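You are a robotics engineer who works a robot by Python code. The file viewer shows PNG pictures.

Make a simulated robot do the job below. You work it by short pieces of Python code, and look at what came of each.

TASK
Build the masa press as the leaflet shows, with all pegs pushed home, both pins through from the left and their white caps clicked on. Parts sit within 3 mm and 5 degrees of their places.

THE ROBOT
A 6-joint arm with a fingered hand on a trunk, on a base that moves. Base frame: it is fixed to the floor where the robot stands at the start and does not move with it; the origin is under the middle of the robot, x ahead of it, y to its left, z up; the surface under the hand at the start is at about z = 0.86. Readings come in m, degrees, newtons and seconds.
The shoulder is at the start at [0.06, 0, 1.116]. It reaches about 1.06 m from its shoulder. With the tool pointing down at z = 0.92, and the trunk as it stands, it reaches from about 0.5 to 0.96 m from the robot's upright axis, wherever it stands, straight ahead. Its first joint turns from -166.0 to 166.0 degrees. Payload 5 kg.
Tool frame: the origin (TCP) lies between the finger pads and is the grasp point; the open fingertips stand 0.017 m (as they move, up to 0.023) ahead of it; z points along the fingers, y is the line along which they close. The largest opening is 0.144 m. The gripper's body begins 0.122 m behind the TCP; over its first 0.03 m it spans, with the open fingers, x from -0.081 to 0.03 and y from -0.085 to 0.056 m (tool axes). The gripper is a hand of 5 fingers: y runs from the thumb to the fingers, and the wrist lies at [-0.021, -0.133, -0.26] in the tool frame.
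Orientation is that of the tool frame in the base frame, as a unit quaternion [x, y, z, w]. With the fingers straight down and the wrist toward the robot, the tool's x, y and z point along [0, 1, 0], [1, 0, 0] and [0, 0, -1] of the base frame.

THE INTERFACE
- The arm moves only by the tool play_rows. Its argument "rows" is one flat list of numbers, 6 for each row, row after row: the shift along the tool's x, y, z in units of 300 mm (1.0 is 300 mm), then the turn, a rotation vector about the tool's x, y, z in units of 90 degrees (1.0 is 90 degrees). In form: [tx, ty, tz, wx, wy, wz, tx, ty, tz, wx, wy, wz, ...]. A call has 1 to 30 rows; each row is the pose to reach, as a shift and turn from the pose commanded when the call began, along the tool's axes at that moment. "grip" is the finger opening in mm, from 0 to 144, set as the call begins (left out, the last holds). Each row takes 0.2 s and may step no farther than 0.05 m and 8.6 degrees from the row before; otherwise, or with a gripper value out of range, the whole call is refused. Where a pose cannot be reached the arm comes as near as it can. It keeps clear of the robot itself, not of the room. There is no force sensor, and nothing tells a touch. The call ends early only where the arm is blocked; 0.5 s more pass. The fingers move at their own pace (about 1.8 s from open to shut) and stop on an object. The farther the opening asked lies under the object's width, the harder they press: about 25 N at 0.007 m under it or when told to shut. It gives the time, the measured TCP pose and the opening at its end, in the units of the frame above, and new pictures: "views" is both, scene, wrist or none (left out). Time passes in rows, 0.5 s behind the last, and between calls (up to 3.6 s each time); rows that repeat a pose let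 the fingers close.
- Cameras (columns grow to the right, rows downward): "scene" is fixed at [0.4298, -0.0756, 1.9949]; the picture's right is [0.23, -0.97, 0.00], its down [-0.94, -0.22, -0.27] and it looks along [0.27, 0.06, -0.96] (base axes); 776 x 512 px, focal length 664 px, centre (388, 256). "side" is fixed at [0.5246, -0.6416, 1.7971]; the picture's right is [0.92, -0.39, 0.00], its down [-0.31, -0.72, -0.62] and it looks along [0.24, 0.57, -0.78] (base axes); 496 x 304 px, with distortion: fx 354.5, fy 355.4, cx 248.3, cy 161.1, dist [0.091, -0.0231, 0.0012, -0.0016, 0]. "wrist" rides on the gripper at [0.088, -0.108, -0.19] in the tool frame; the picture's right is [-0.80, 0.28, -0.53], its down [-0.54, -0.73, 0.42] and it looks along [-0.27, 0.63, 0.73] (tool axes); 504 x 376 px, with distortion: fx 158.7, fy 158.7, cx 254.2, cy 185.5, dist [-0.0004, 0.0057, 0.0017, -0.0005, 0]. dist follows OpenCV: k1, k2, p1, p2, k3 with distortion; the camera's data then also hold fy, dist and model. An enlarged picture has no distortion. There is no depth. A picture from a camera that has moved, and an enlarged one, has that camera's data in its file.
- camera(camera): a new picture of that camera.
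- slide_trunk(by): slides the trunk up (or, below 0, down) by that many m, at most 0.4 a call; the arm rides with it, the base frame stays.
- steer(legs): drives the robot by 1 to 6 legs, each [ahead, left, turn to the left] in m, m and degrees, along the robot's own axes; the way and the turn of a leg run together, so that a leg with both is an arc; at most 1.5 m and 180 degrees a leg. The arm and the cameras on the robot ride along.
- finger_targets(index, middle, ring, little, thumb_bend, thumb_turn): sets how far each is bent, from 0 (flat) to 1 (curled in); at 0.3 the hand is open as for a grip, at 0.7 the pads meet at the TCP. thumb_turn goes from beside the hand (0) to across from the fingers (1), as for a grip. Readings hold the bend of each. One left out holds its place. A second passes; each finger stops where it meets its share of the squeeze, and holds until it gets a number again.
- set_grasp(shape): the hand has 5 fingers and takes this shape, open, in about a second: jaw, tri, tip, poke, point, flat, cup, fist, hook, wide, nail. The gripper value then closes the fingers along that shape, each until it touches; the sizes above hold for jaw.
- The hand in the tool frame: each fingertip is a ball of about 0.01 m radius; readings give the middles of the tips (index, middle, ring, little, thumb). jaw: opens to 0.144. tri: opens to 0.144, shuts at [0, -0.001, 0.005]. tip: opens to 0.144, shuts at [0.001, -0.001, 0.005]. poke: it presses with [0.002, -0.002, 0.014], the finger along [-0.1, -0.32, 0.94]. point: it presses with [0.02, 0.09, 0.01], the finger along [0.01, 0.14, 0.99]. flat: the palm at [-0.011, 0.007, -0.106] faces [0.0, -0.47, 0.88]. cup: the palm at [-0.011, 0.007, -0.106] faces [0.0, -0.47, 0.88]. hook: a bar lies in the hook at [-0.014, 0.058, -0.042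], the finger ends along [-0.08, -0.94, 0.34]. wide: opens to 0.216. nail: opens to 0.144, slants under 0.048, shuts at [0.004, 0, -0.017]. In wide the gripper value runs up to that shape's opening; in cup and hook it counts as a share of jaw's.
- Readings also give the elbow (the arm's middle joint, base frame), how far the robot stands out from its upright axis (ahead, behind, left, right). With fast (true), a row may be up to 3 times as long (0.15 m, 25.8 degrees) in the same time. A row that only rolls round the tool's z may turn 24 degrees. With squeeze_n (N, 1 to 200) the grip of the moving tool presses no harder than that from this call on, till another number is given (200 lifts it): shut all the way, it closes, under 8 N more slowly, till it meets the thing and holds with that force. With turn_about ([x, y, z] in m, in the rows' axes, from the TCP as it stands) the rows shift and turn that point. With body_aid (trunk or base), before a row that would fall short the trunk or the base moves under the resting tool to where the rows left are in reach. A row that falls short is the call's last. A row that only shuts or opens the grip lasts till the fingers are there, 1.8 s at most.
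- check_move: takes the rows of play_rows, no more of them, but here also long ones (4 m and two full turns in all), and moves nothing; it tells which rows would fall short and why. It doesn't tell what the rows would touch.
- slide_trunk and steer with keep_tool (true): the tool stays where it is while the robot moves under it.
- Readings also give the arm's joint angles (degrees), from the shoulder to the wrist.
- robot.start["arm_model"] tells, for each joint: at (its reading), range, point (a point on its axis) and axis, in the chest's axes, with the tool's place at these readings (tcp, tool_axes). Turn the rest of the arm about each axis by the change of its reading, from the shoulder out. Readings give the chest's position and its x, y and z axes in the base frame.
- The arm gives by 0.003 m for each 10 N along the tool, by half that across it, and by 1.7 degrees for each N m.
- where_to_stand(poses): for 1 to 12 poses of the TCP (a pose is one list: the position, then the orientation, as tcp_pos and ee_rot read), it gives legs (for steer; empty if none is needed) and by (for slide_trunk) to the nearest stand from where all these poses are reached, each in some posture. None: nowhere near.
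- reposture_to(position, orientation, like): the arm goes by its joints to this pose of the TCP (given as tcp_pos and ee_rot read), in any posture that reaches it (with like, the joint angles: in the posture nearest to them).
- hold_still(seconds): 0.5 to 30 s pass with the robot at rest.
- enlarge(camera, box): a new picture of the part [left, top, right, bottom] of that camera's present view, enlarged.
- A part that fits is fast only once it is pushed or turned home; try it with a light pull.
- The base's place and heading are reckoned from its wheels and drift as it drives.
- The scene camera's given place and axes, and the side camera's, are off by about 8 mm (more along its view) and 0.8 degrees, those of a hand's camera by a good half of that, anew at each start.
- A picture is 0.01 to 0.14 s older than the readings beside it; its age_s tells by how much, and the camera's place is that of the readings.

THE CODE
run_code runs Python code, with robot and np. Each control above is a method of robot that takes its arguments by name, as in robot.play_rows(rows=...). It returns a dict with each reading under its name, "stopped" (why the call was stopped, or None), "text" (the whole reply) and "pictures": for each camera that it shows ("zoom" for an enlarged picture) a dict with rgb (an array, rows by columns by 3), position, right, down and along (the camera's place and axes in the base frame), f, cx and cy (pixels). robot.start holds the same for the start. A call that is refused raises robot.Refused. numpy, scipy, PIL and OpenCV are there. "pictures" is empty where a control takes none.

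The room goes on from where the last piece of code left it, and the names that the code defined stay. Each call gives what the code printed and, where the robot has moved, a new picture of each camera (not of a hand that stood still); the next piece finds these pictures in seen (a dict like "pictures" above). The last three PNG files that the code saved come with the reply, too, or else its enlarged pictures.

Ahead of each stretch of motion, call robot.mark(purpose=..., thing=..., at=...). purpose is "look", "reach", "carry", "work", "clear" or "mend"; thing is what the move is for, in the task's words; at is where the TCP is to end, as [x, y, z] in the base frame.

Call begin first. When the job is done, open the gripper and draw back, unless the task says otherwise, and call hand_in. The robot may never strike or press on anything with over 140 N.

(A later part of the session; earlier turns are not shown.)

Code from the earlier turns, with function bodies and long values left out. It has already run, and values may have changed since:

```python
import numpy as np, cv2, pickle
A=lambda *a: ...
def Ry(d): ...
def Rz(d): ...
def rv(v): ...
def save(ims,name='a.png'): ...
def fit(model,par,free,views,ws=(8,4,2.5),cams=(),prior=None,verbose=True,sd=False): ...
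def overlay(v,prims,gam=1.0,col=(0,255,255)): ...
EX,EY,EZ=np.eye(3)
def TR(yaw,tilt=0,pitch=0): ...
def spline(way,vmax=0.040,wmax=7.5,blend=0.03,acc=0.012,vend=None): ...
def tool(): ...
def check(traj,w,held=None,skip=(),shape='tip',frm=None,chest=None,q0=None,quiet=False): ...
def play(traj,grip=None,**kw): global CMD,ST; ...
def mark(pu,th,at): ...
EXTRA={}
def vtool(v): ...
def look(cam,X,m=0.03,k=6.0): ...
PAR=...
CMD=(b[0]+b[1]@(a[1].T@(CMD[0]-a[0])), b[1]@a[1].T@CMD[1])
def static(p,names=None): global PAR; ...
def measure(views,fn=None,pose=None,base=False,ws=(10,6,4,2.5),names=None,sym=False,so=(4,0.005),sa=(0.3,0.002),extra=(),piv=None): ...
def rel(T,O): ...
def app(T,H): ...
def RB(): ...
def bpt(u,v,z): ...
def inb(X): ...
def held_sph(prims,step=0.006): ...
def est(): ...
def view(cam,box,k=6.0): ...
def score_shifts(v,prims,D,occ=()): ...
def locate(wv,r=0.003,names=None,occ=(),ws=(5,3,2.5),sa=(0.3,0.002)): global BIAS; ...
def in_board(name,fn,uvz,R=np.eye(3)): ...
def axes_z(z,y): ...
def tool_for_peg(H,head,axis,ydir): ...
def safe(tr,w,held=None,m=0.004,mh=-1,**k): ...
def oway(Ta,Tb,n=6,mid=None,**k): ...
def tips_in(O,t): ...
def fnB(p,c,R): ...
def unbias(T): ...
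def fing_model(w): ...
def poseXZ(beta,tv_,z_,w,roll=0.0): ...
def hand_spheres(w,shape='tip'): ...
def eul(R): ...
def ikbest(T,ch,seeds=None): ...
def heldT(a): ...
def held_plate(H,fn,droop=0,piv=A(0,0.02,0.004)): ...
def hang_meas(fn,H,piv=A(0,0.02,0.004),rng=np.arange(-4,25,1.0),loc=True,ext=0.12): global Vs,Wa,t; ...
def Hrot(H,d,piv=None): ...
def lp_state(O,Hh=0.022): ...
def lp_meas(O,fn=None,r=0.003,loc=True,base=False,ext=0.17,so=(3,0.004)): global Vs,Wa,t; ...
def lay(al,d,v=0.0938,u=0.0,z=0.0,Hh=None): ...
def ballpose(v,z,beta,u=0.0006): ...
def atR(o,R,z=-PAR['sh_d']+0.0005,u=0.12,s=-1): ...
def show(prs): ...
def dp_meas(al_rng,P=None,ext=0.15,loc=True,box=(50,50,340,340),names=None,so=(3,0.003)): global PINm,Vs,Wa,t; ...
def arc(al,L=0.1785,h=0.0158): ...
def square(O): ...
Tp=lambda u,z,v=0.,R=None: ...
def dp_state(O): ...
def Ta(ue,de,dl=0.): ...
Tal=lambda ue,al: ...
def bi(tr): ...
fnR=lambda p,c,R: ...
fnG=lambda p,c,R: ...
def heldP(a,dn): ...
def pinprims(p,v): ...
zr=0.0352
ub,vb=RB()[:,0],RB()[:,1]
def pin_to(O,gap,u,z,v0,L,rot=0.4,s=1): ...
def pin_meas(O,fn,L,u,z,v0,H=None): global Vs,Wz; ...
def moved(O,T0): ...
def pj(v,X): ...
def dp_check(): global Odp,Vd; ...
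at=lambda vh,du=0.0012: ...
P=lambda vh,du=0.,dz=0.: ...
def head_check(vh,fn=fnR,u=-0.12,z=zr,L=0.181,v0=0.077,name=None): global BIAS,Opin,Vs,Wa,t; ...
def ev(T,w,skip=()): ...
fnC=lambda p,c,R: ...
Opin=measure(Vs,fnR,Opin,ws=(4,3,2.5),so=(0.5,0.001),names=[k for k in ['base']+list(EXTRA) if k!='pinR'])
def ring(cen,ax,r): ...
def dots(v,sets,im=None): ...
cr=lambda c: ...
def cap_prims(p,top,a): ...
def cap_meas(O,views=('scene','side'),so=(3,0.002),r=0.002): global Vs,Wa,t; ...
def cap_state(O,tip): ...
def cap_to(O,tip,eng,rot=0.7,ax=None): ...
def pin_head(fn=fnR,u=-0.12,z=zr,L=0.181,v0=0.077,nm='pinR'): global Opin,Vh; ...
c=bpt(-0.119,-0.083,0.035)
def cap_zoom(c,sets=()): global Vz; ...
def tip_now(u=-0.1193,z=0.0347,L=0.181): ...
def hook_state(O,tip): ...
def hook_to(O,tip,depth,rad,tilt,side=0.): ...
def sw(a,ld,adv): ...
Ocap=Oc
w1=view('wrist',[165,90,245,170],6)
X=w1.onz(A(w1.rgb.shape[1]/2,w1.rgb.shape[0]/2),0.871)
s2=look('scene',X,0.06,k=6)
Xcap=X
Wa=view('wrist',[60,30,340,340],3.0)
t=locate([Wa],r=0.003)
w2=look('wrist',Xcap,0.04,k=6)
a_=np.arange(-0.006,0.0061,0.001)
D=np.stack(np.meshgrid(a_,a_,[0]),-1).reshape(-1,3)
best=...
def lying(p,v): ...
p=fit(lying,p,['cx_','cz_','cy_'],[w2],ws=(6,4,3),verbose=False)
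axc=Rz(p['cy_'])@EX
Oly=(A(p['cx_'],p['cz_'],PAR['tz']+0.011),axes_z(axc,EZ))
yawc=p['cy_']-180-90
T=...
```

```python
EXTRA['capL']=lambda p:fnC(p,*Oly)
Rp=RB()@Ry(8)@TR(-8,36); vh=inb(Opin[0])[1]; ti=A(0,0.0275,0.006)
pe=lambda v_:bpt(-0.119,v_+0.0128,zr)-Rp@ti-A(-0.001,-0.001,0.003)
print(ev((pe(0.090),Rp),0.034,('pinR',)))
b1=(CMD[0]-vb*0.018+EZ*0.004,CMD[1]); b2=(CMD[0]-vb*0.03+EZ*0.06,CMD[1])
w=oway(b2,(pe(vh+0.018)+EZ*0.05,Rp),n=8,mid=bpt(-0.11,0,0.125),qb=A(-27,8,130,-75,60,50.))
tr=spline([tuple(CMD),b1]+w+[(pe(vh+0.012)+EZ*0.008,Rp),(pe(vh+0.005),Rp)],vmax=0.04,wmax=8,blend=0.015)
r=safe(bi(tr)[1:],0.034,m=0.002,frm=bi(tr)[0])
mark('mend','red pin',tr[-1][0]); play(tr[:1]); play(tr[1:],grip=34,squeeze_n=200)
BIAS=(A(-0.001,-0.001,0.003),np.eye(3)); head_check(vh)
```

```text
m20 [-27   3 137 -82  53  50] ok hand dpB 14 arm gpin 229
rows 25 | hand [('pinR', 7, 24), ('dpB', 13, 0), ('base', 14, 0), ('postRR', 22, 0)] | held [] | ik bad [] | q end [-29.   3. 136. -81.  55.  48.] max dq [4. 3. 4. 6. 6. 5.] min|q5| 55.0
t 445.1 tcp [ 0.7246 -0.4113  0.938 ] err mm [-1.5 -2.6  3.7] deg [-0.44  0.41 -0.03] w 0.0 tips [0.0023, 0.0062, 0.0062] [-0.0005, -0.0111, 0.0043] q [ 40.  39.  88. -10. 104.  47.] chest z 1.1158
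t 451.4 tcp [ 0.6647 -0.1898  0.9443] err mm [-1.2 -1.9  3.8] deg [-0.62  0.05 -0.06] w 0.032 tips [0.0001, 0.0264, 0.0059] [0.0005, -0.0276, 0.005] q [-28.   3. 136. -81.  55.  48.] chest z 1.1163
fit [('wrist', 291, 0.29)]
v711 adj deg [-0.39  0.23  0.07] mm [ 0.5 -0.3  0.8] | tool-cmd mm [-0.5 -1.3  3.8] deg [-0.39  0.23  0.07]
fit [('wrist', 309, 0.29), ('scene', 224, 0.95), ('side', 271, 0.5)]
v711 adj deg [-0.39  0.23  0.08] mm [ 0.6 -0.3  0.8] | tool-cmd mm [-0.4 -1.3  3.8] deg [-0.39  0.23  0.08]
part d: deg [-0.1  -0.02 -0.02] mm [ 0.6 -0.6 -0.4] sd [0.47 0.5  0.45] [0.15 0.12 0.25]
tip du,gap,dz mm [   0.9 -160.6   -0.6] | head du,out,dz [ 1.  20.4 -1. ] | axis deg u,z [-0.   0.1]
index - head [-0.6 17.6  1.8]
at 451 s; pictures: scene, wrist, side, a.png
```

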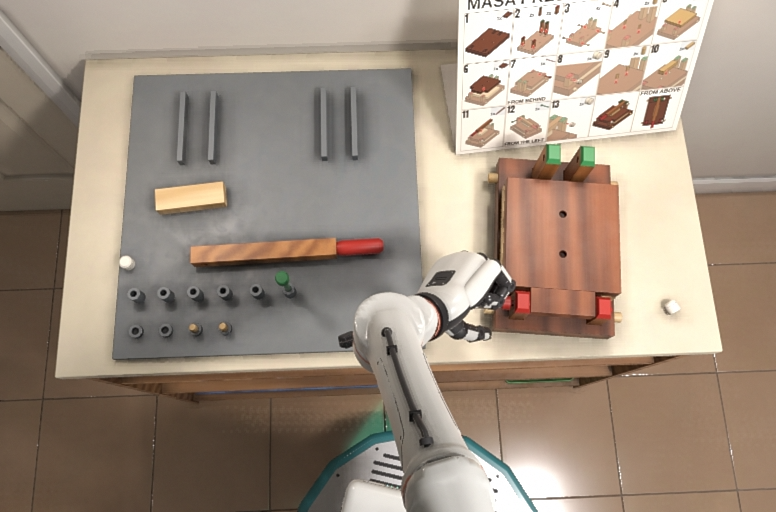

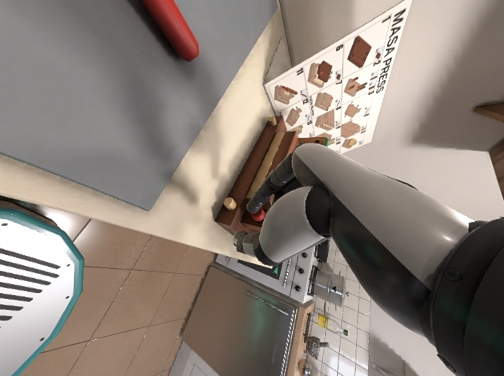

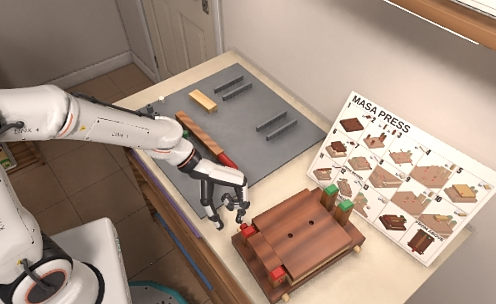

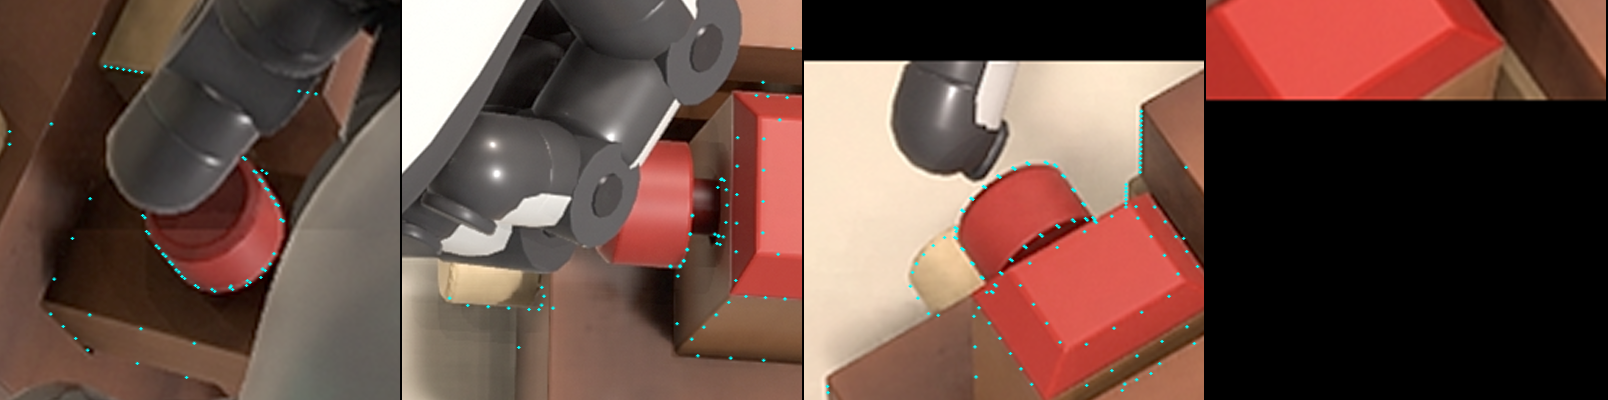

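```python
del EXTRA['pinR']
p=CMD[0].copy(); R_=CMD[1]; T=(p-vb*0.0182-EZ*0.001,R_)
tr=spline([tuple(CMD),(p-vb*0.004-EZ*0.001,R_),T],vmax=0.003,acc=0.003)
mark('work','red pin',T[0]); play(tr)
head_check(0.090); dp_check(); in_board('pinR',fnR,inb(Opin[0]),RB().T@Opin[1])
```

```text
t 453.2 tcp [ 0.669  -0.2045  0.9442] err mm [0.1 1.4 4.7] deg [-0.3   0.18  0.56] w 0.0333 tips [0.0007, 0.0257, 0.0047] [0.0005, -0.0276, 0.005] q [-26.   2. 137. -82.  52.  48.] chest z 1.1158
fit [('wrist', 302, 0.31)]
v714 adj deg [0.01 0.01 0.53] mm [1.  3.4 0.5] | tool-cmd mm [0.5 2.2 4.3] deg [-0.39  0.24  0.61]
fit [('wrist', 303, 0.31), ('scene', 168, 0.84), ('side', 231, 0.46)]
v714 adj deg [-0.    0.    0.54] mm [1.  3.4 0.5] | tool-cmd mm [0.5 2.1 4.2] deg [-0.4   0.23  0.61]
part d: deg [-0.03 -0.01 -0.01] mm [0.2 0.8 0.7] sd [0.5  0.5  0.49] [0.25 0.43 0.58]
tip du,gap,dz mm [   0.9 -168.8    0.2] | head du,out,dz [ 0.9 12.2  0.1] | axis deg u,z [-0.  0.]
index - head [ 0.7 12.4  1. ]
fit [('scene', 523, 0.47), ('side', 682, 0.46)]
base moved mm/deg [-0.03  0.11 -0.02]
part d: deg [-0.03  0.03 -0.11] mm [ 0.1  0.1 -0.3] sd [0.1  0.07 0.03] [0.04 0.04 0.11]
DP [ 1.8 -1.4 47.8] [-0.2   0.13  0.04]
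at 453 s; pictures: scene, wrist, side, a.png
```

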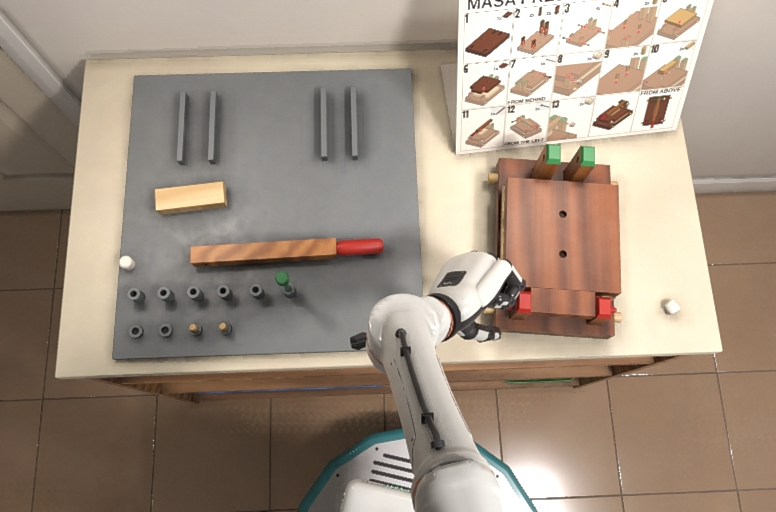

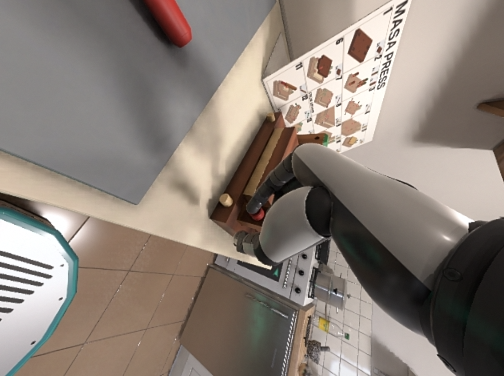

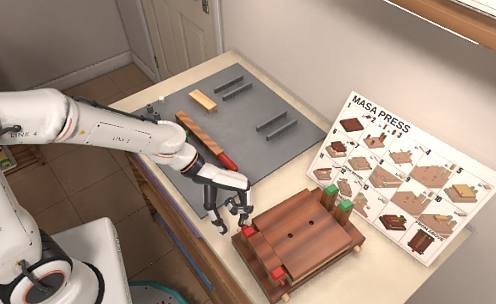

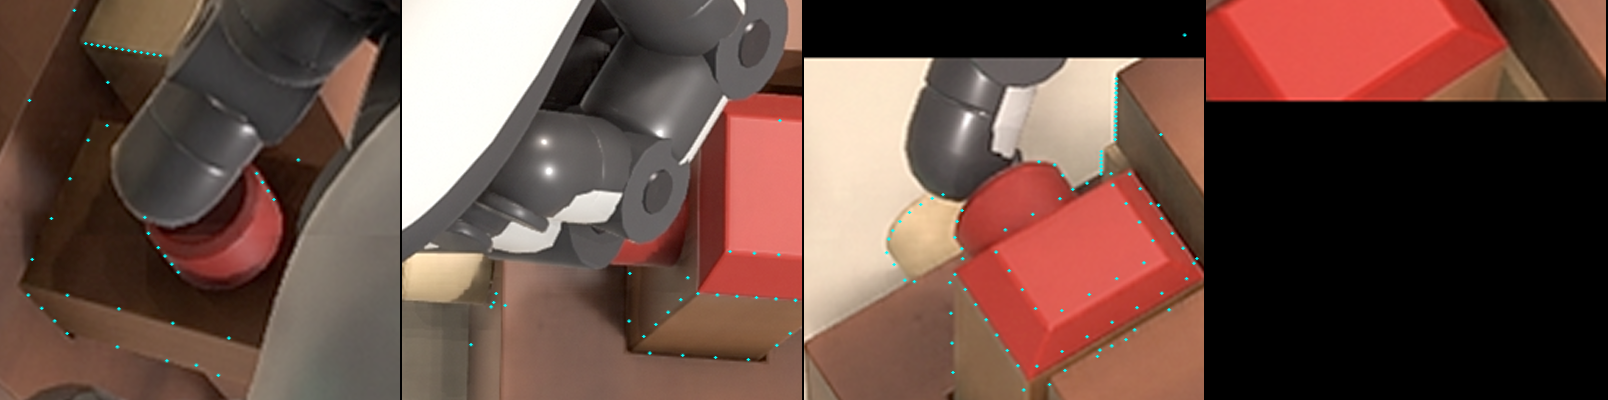

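```python
s2=look('scene',Oly[0],0.03,k=6); p=dict(PAR); p.update(cx_=Oly[0][0],cz_=Oly[0][1],cy_=220.2)
p=fit(lying,p,['cx_','cz_','cy_'],[w2,s2],ws=(5,4,3),verbose=False)
axc=Rz(p['cy_'])@EX; Oly=(A(p['cx_'],p['cz_'],PAR['tz']+0.011),axes_z(axc,EZ)); print(Oly[0],p['cy_'])
Rg=TR(p['cy_']-270,30); pg=Oly[0]+axc*0.0052+EZ*0.0022-Rg@A(0.001,-0.0007,0.005); pre=pg+EZ*0.024
b1=(CMD[0]+vb*0.014,CMD[1]); b2=(CMD[0]+vb*0.018+EZ*0.055,CMD[1])
w=oway(b2,(pg+EZ*0.10,Rg),n=7,mid=bpt(-0.11,-0.05,0.125),qb=A(12,33,104,-81,57,62.))
tr=spline([tuple(CMD),b1]+w+[(pre,Rg)],vmax=0.04,wmax=8,blend=0.015)
r=safe(tr[1:],0.034,m=0.002,frm=tr[0],skip=('pinR',))
mark('mend','white cap',pg); play(tr); BIAS=(A(-0.002,-0.003,0.003),np.eye(3))
Wa=view('wrist',[60,30,340,376],3.0); t=locate([Wa],r=0.006); BIAS=(t[0]-CMD[0],t[1]@CMD[1].T)
Wz=look('wrist',Oly[0],0.035,k=6)
save([overlay(Wa,static(PAR),0.8),overlay(Wz.around(Oly[0]+axc*0.01,0.03,500),fnC(PAR,*Oly),0.8)],'a.png')
```

```text
[ 0.7772 -0.5019  0.871 ] 223.03539048152714
rows 14 | hand [('capL', 17, 13), ('dpB', 20, 0), ('postRL', 25, 0), ('lpB', 25, 0)] | held [] | ik bad [] | q end [ 13.  30. 105. -81.  55.  59.] max dq [6. 5. 5. 3. 4. 7.] min|q5| 52.0
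t 457.4 tcp [ 0.7713 -0.5093  0.9082] err mm [-3.8 -4.5  6.2] deg [-0.7   0.36 -0.2 ] w 0.0326 tips [0.0001, 0.0276, 0.0063] [0.0005, -0.0276, 0.005] q [ 13.  30. 105. -81.  56.  58.] chest z 1.1156
fit [('wrist', 82, 0.47)]
v720 adj deg [ 0.02  0.46 -0.35] mm [-1.7 -4.4  1.2] | tool-cmd mm [-3.7 -7.4  4.2] deg [ 0.02  0.46 -0.35]
at 457 s; pictures: scene, wrist, side, a.png
```

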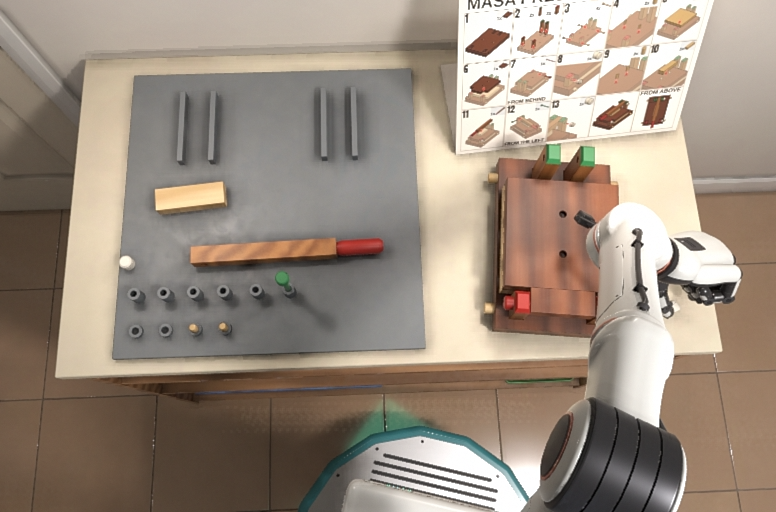

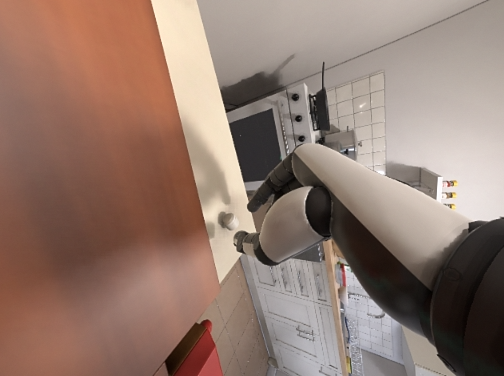

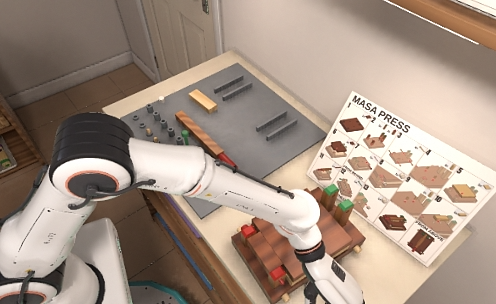

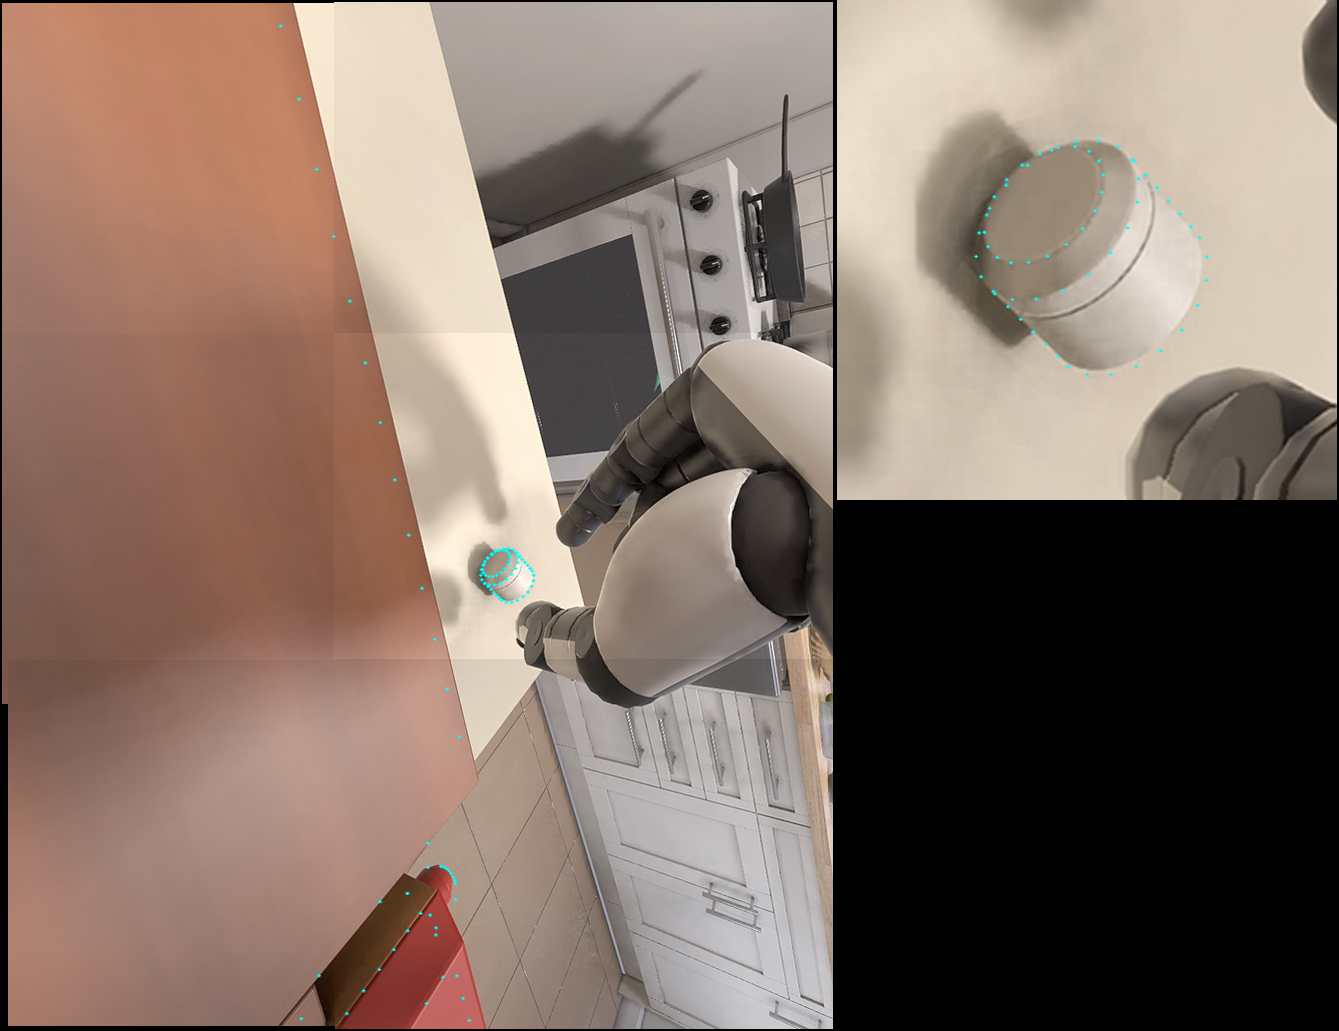

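```python
t=tool(); BIAS=(t[0]-CMD[0],t[1]@CMD[1].T)
Wa=view('wrist',[60,30,340,376],3.0); t=locate([Wa],r=0.003); BIAS=(t[0]-CMD[0],t[1]@CMD[1].T)
Tg=unbias((pg,Rg)); tr=spline([tuple(CMD),(Tg[0]+EZ*0.008,Tg[1]),(Tg[0]+EZ*0.0015,Tg[1])],vmax=0.009,acc=0.005); r=check(bi(tr),0.034)
save([overlay(Wa,static(PAR),0.8)],'a.png'); print(Tg[0]-CMD[0])
```

```text
fit [('wrist', 96, 0.37)]
v722 adj deg [-0.05  0.19  0.07] mm [0.9 0.4 0.6] | tool-cmd mm [-2.9 -4.   6.8] deg [-0.75  0.55 -0.12]
rows 5 | hand [('table', 5, 4), ('capL', 6, 4), ('dpB', 14, 4), ('lpB', 31, 4)] | held [] | ik bad [] | q end [ 12.  32. 105. -83.  54.  62.] max dq [0. 1. 0. 0. 1. 1.] min|q5| 54.0
[ 0.0029  0.004  -0.0308]
at 457 s; pictures: a.png
```

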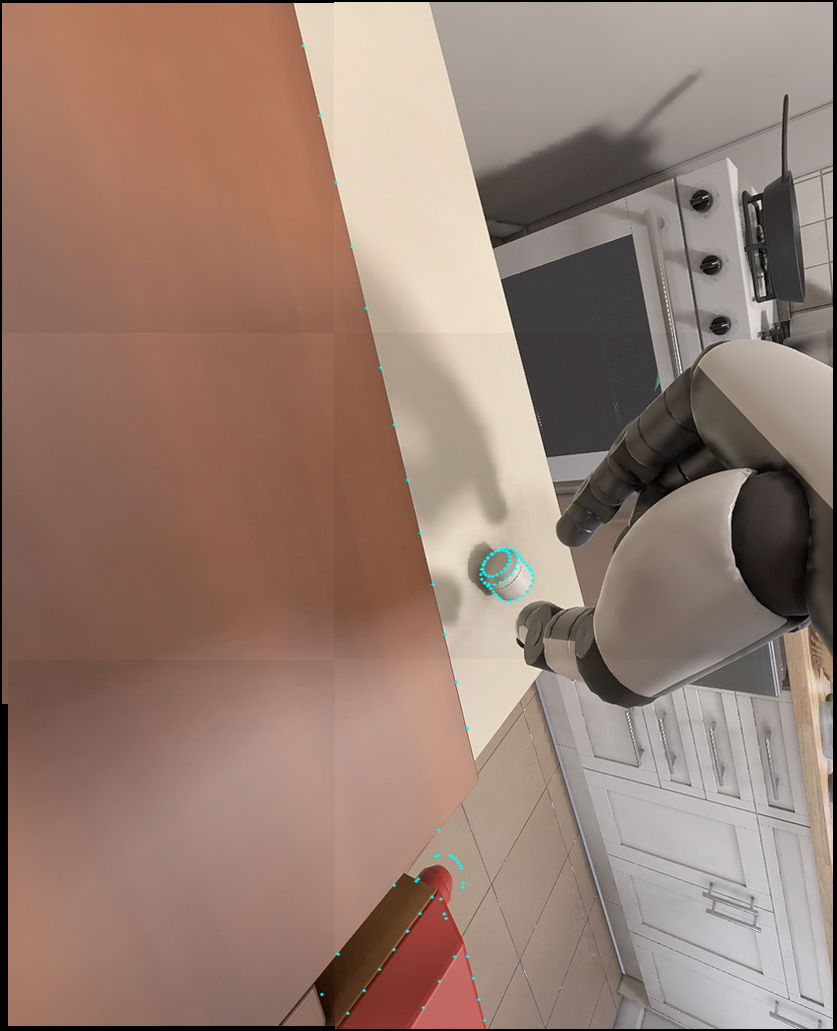

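```python
mark('mend','white cap',tr[-1][0]); play(tr); del EXTRA['capL']
Wa=view('wrist',[60,30,340,376],3.0); Wz=look('wrist',Oly[0],0.035,k=6)
O=measure([Wa,Wz],fnC,Oly,ws=(6,4,3,2.5),so=(1.0,0.0005),piv=Oly[0]+axc*0.01,names=['base','dpB','lpB','postRR']); t=vtool(Wz); BIAS=(t[0]-CMD[0],t[1]@CMD[1].T); tips_in(O,t); print(O[1],t[0])
save([overlay(Wa,static(PAR),0.8),overlay(Wz.around(Oly[0]+axc*0.01,0.035,500),fnC(PAR,*O),0.8)],'a.png')
```

```text
t 458.8 tcp [ 0.7769 -0.5044  0.8789] err mm [-1.1 -3.6  6.2] deg [-0.73  0.45 -0.2 ] w 0.0326 tips [0.0001, 0.0276, 0.0063] [0.0005, -0.0276, 0.005] q [ 12.  33. 105. -82.  54.  62.] chest z 1.1156
fit [('wrist', 70, 0.19), ('wrist', 51, 0.25)]
v723 adj deg [-0.11  0.11 -0.1 ] mm [ 1.1 -0.2  0.7] | tool-cmd mm [-1.8 -4.2  7.5] deg [-0.86  0.67 -0.22]
part d: deg [ 0.1  -0.11  0.72] mm [ 0.1 -0.1 -0. ] sd [0.78 0.75 0.44] [0.43 0.44 0.42]
tips in part [[29.2, 3.7, 6.4], [-2.5, 73.8, -20.5], [-8.8, 95.1, -6.3], [-10.9, 110.9, 2.0], [-26.0, 4.7, 4.6]]
[[ 0.6916 -0.0019 -0.7223]
 [-0.7223 -0.0018 -0.6916]
 [ 0.      1.     -0.0026]] [ 0.7762 -0.505   0.8802]
at 459 s; pictures: scene, wrist, side, a.png
```

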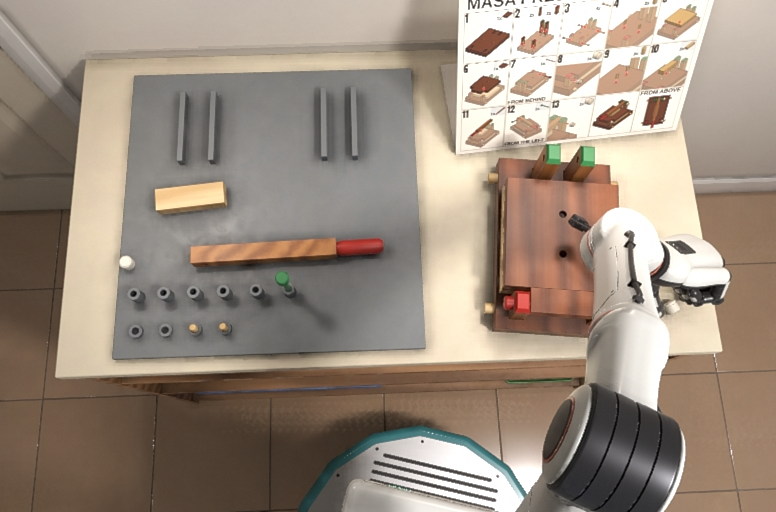

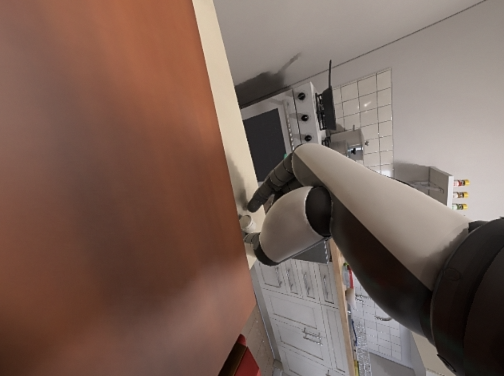

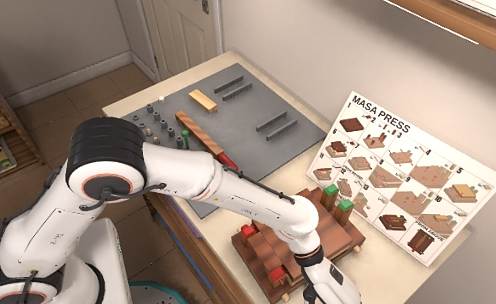

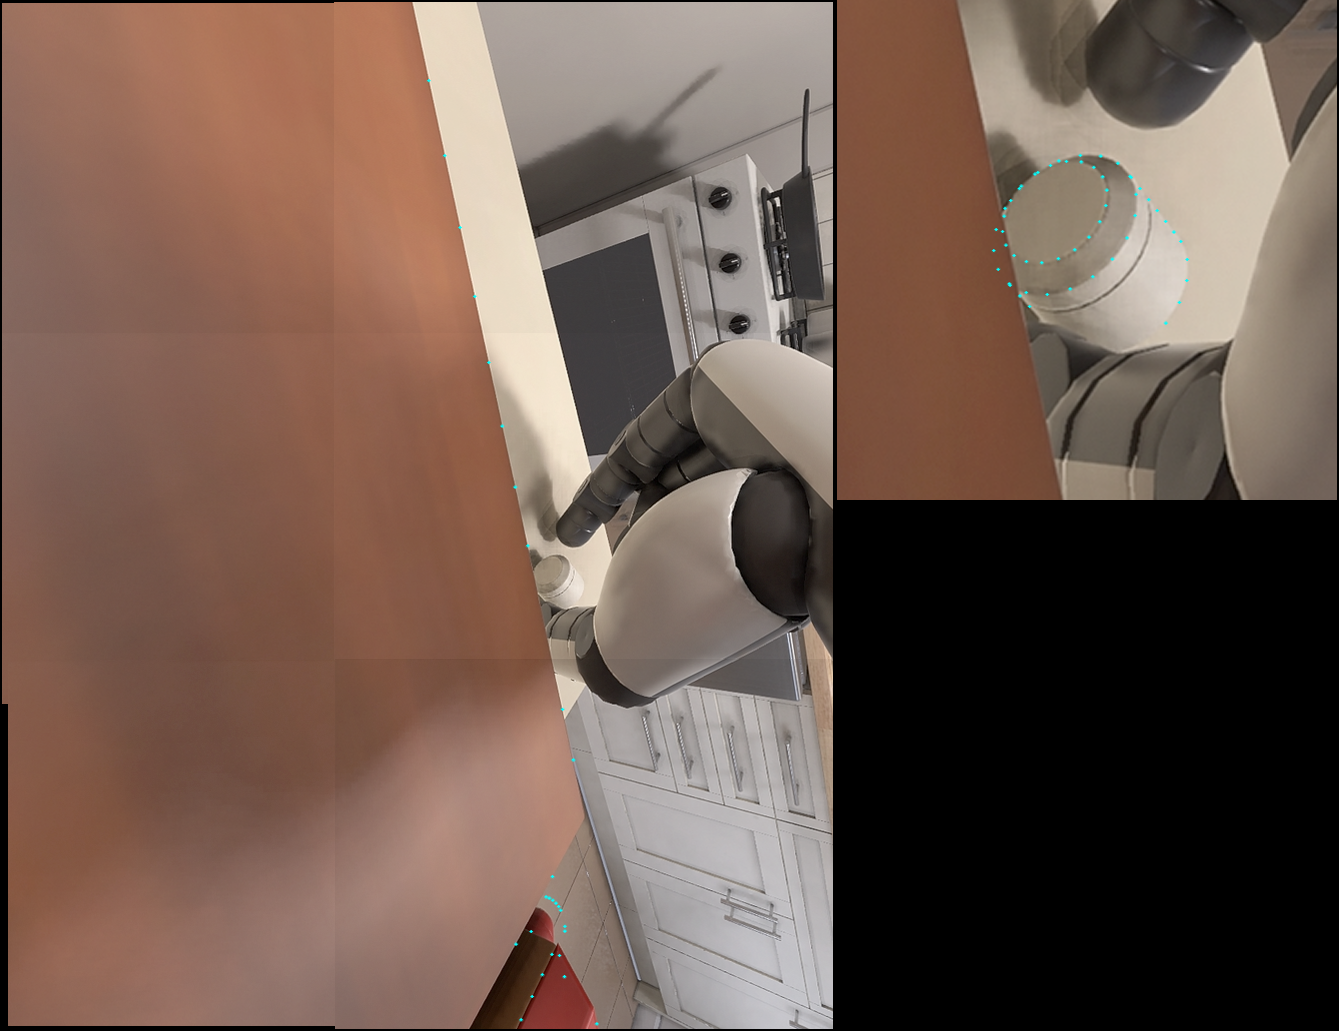

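```python
T=(CMD[0]-EZ*0.0018-O[1][:,0]*0.0012+axc*0.0003,CMD[1]); play([T]); play([T],grip=0,squeeze_n=14)
H=rel(est(),O); play(spline([T,(T[0]+EZ*0.02,T[1])],vmax=0.01,acc=0.005))
Oc,H=cap_meas(app(est(),H),views=('scene',),so=(4,0.002))
Opin_=Opin; pin_head()
```

```text
t 459.2 tcp [ 0.7755 -0.5053  0.8783] err mm [-1.5 -5.2  7.4] deg [-0.83  0.41 -0.18] w 0.0324 tips [-0.0005, 0.0283, 0.0055] [0.0008, -0.0277, 0.0037] q [ 12.  33. 105. -83.  54.  62.] chest z 1.1156
t 459.9 tcp [ 0.7759 -0.5058  0.8788] err mm [-1.1 -5.7  7.9] deg [-0.83  0.41 -0.18] w 0.0134 tips [0.0006, 0.0201, 0.0074] [-0.0002, -0.0214, 0.0059] q [ 12.  33. 105. -83.  54.  63.] chest z 1.1156
t 461.2 tcp [ 0.7752 -0.5043  0.8979] err mm [-1.8 -4.2  7. ] deg [-0.73  0.45 -0.2 ] w 0.0139 tips [0.0013, 0.017, 0.0057] [-0.0001, -0.0197, 0.0042] q [ 12.  30. 105. -81.  55.  60.] chest z 1.1156
fit [('wrist', 26, 0.11), ('wrist', 4, 0.11)]
v725 adj deg [-0.04  0.02  0.01] mm [-0.3  0.4  0.8] | tool-cmd mm [-2.1 -3.8  8.3] deg [-0.9   0.68 -0.21]
coarse [-1.3  1.  -0.3]
fit [('wrist', 55, 0.21), ('wrist', 30, 0.31), ('scene', 26, 0.46)]
v725 adj deg [ 0.06  0.05 -0.01] mm [-0.5  0.4  0.6] | tool-cmd mm [-2.2 -3.8  8. ] deg [-0.8   0.72 -0.24]
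part d: deg [ 2.61 -2.74 -0.23] mm [ 0.3 -0.2  0. ] sd [2.91 2.78 0.65] [0.24 0.29 0.68]
in tool [ 6.6 -1.1  5.3] [-0.8282  0.0106  0.5604] a -55.9 tips [[18.0, 2.6, 4.8], [-18.7, 4.7, 4.8]]
fit [('scene', 255, 0.88), ('side', 67, 0.42)]
part d: deg [-0.01 -0.   -0.  ] mm [-0.1 -0.  -0. ] sd [0.1 0.1 0.1] [0.16 0.1  0.48]
HEAD out 15.0
at 461 s; pictures: scene, wrist, side, a.png, b.png
```

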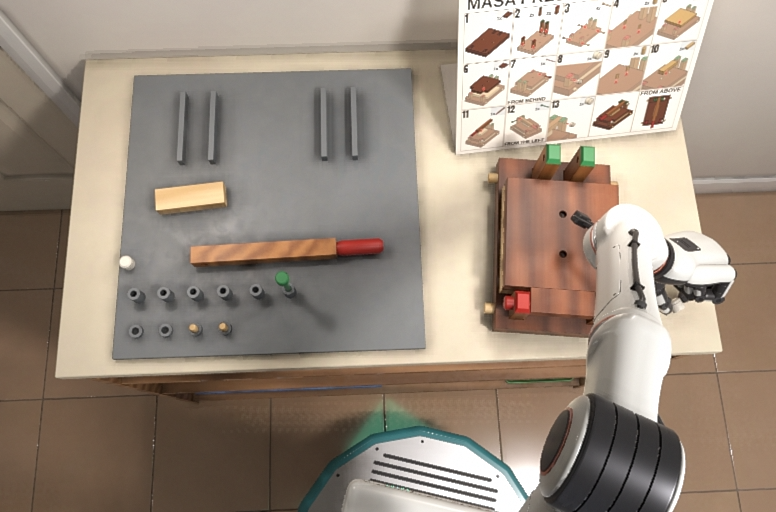

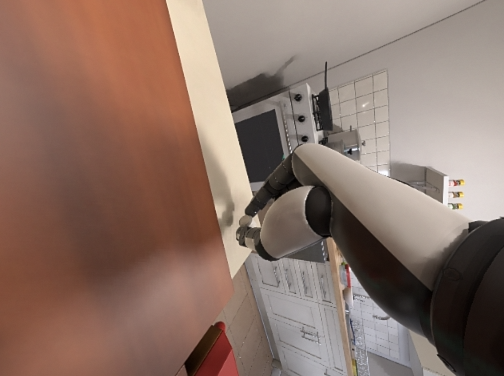

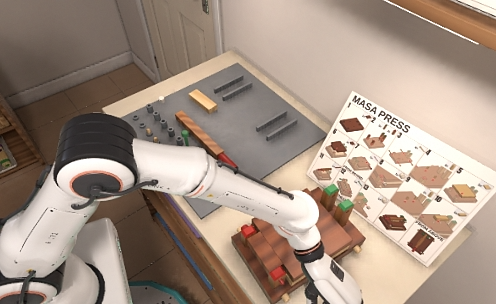

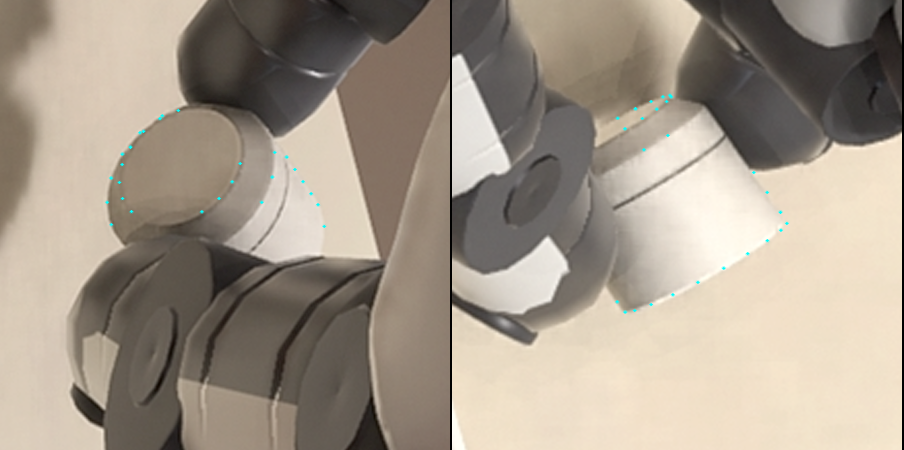

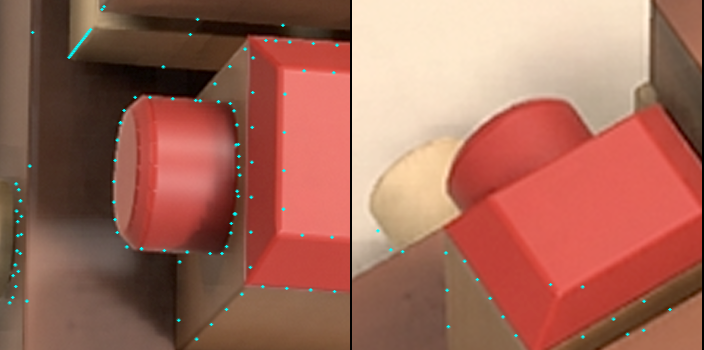

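```python
BIAS=(t[0]-CMD[0],t[1]@CMD[1].T); ub,vb=RB()[:,0],RB()[:,1]
tp=tip_now(-0.1192,0.0344); yd=RB()@Ry(127)@EX; rh=-yd; kk=np.cross(rh,vb)
def hookT(H,tp,depth,rad,tilt):
    a=np.radians(tilt); ax=vb*np.cos(a)-rh*np.sin(a); y=-(rh*np.cos(a)+vb*np.sin(a)); m=tp+vb*depth+rh*rad
    return tool_for_peg(H,m-ax*0.020,ax,y)
T=hookT(H,tp,-0.005,0.001,15); Bx=(A(-0.0025,-0.0025,0.0055),rv(np.radians(A(-0.45,0.28,-0.1)))); T=(T[0]-Bx[0],Bx[1].T@T[1])
w=oway((CMD[0]+EZ*0.03,CMD[1]),(T[0]-vb*0.03+EZ*0.02,T[1]),n=7,mid=A(0.76,-0.485,0.965),qb=A(36,20,112,0,75,70.))
tr=spline([tuple(CMD)]+w+[(T[0]-vb*0.012+EZ*0.002,T[1]),T],vmax=0.03,wmax=8,blend=0.012)
held=held_sph(fnC(PAR,*H)); BIAS=Bx; r=safe(bi(tr),0.021,held,m=0.003,frm=bi([CMD])[0])
mark('carry','white cap',T[0]); play(tr)
Oc,H=cap_meas(app(est(),H),r=0.003); pin_head(); tp=tip_now(-0.1192,0.0344); hook_state(Oc,tp); cap_zoom(bpt(-0.119,-0.089,0.035))
```

```text
rows 19 | hand [('dpB', 9, 18), ('pinR', 14, 18), ('base', 18, 18), ('postRR', 18, 18)] | held [('pinR', 2, 18), ('dpB', 13, 18), ('postRR', 14, 18), ('lpB', 16, 18)] | ik bad [] | q end [ 37.  20. 109.  -1.  71.  70.] max dq [2. 2. 4. 7. 4. 4.] min|q5| 55.0
t 465.5 tcp [ 0.7232 -0.4164  0.9422] err mm [-3.1 -3.1  5.1] deg [-0.37  0.23 -0.25] w 0.014 tips [0.0006, 0.0184, 0.006] [0.0014, -0.0199, 0.0045] q [ 37.  20. 108.  -1.  71.  70.] chest z 1.1156
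fit [('wrist', 516, 0.36), ('wrist', 87, 0.63)]
v730 adj deg [-0.03 -0.1  -0.08] mm [-1.5 -0.   0. ] | tool-cmd mm [-4.  -2.5  5.5] deg [-0.47  0.18 -0.18]
fit [('wrist', 547, 0.35), ('wrist', 117, 0.52), ('scene', 177, 0.61), ('side', 41, 0.73)]
v730 adj deg [-0.03 -0.1  -0.08] mm [-1.5 -0.   0. ] | tool-cmd mm [-4.  -2.5  5.5] deg [-0.48  0.18 -0.18]
part d: deg [-0.03 -0.13 -0.56] mm [-0.1  0.3  0.1] sd [0.98 2.79 0.72] [0.08 0.07 0.14]
in tool [ 7.5 -0.7  5.4] [-0.8245  0.0057  0.5659] a -55.5 tips [[19.1, 3.3, 6.1], [-19.2, 4.2, 4.4]]
fit [('scene', 253, 0.97), ('side', 132, 0.45)]
part d: deg [0.01 0.   0.  ] mm [ 0.2  0.2 -0.7] sd [0.1 0.1 0.1] [0.14 0.09 0.38]
HEAD out 14.8
mouth: depth -5.31 radial 0.01 side 0.54 | tilt 14.7 side tilt -0.5 | lead depth -4.00
at 466 s; pictures: scene, wrist, side, a.png, b.png, c.png
```

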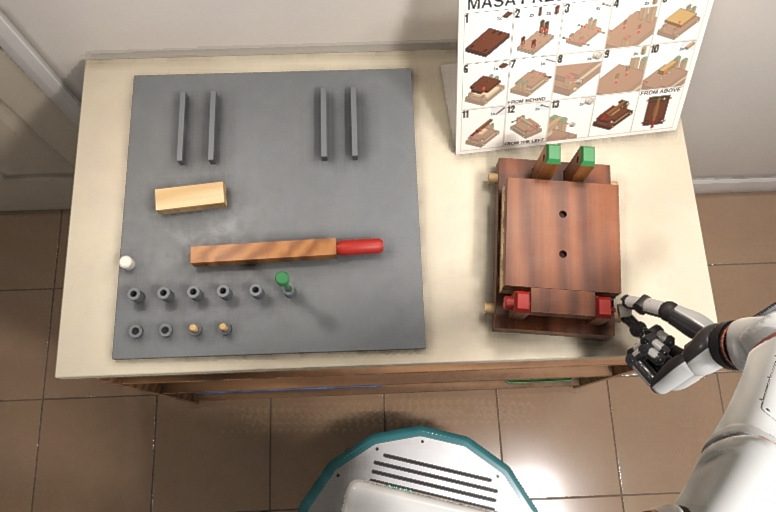

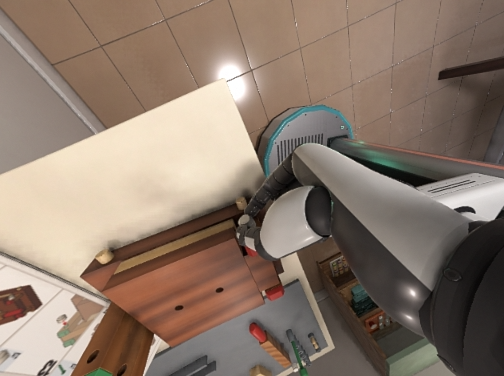

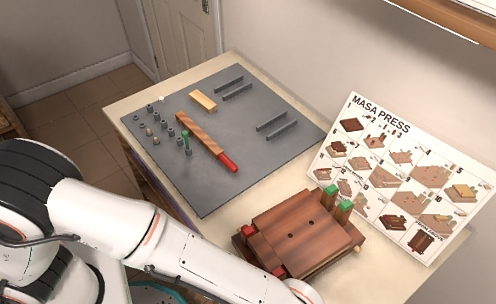

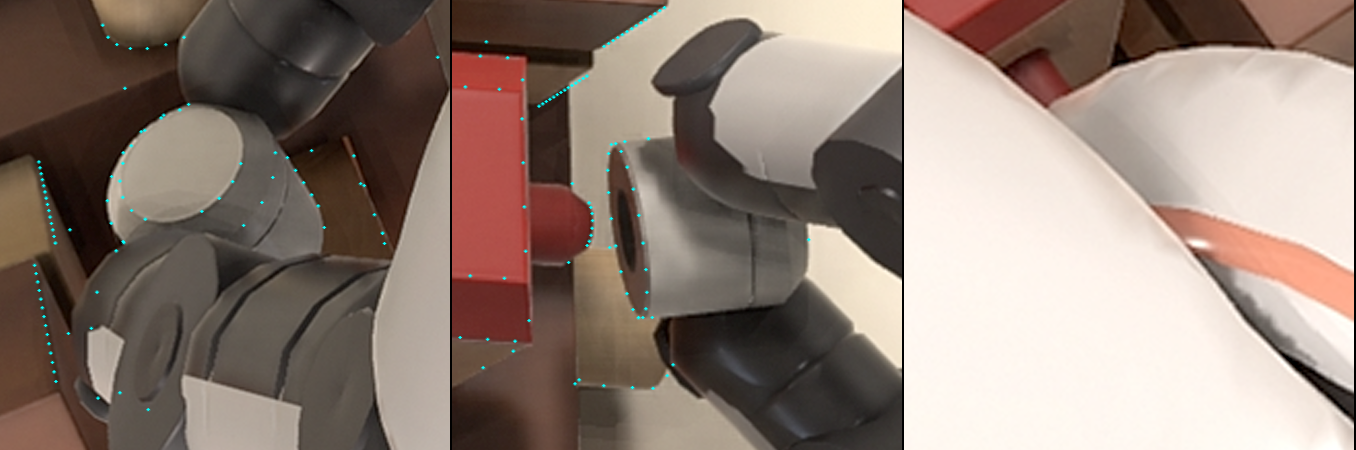

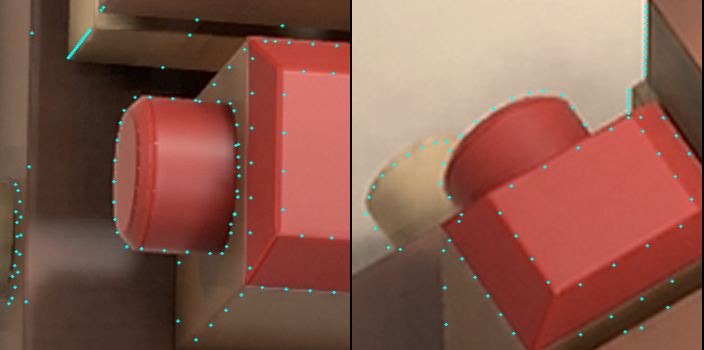

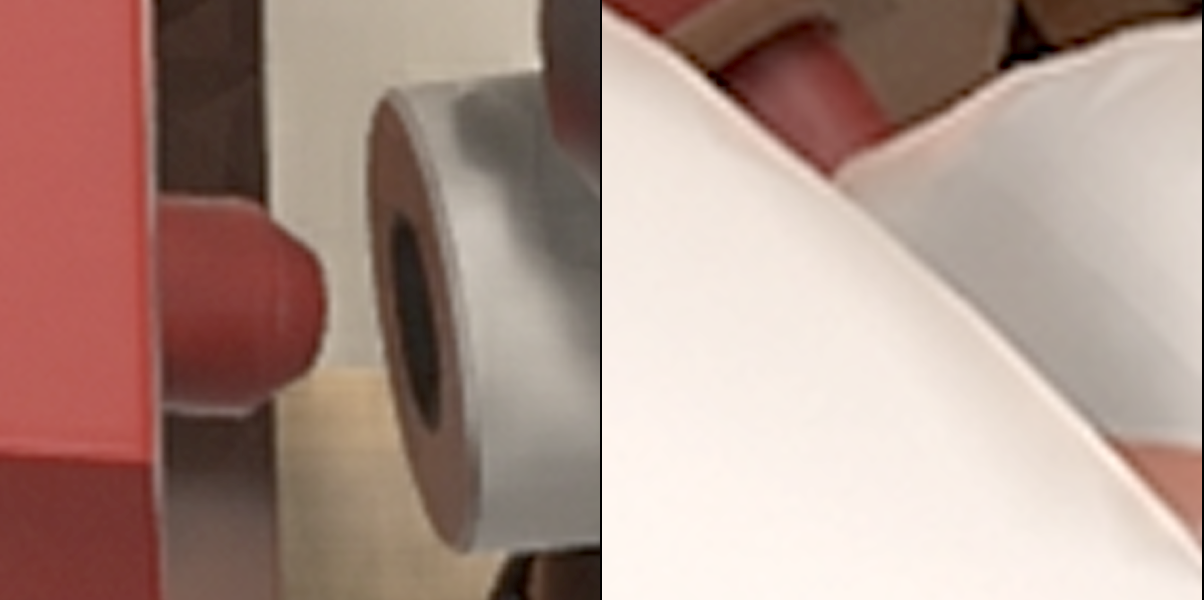

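```python
def hook_step(depth,rad,side=0.,n=2,views=('scene',)):
    global Oc,H,tp,BIAS
    BIAS=(t[0]-CMD[0],t[1]@CMD[1].T); m=Oc[0]+Oc[1][:,2]*0.020; d=tp+vb*depth+rh*rad+kk*side-m; p0=CMD[0].copy(); lat=d-vb*(d@vb)
    mark('work','white cap',p0+d); play([(p0+lat+vb*(d@vb)*(i+1)/n,CMD[1]) for i in range(n)]); hook_look(views)
def hook_look(views=('scene',)):
    global Oc,H,tp
    Oc,H=cap_meas(app(est(),H),views=views); pin_head(**PH); tp=tip_now(**TN); hook_state(Oc,tp); print('mouth',np.round(inb(Oc[0]+Oc[1][:,2]*0.02)*1000,2))
PH=dict(); TN=dict(u=-0.1192,z=0.0344)
hook_step(0.0008,0.0009,n=3)
```

```text
t 466.7 tcp [ 0.7234 -0.4103  0.943 ] err mm [-2.9 -3.2  5.5] deg [-0.44  0.42 -0.02] w 0.014 tips [0.0012, 0.0165, 0.0064] [0.0014, -0.0199, 0.0045] q [ 36.  20. 109.  -1.  71.  71.] chest z 1.1156
fit [('wrist', 525, 0.36), ('wrist', 89, 0.53)]
v738 adj deg [0.   0.14 0.12] mm [ 0.4 -0.4 -0.3] | tool-cmd mm [-3.6 -3.   5.2] deg [-0.48  0.32 -0.06]
fit [('wrist', 553, 0.35), ('wrist', 116, 0.41), ('scene', 168, 0.72)]
v738 adj deg [0.   0.14 0.12] mm [ 0.4 -0.4 -0.3] | tool-cmd mm [-3.6 -3.   5.2] deg [-0.47  0.32 -0.07]
part d: deg [0.25 0.09 0.05] mm [-0.3  0.1  0.3] sd [0.99 2.8  0.71] [0.08 0.07 0.13]
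in tool [ 7.3 -1.   5.4] [-0.8252  0.0017  0.5649] a -55.6 tips [[17.5, 2.6, 5.6], [-18.9, 4.0, 4.3]]
fit [('scene', 252, 0.94), ('side', 124, 0.46)]
part d: deg [0. 0. 0.] mm [ 0.2 -0.3 -0.7] sd [0.1 0.1 0.1] [0.13 0.08 0.32]
HEAD out 14.7
mouth: depth 0.65 radial 1.11 side -0.28 | tilt 14.5 side tilt -0.3 | lead depth 1.94
mouth [-118.31  -88.67   35.12]
at 467 s; pictures: scene, wrist, side, a.png, b.png
```

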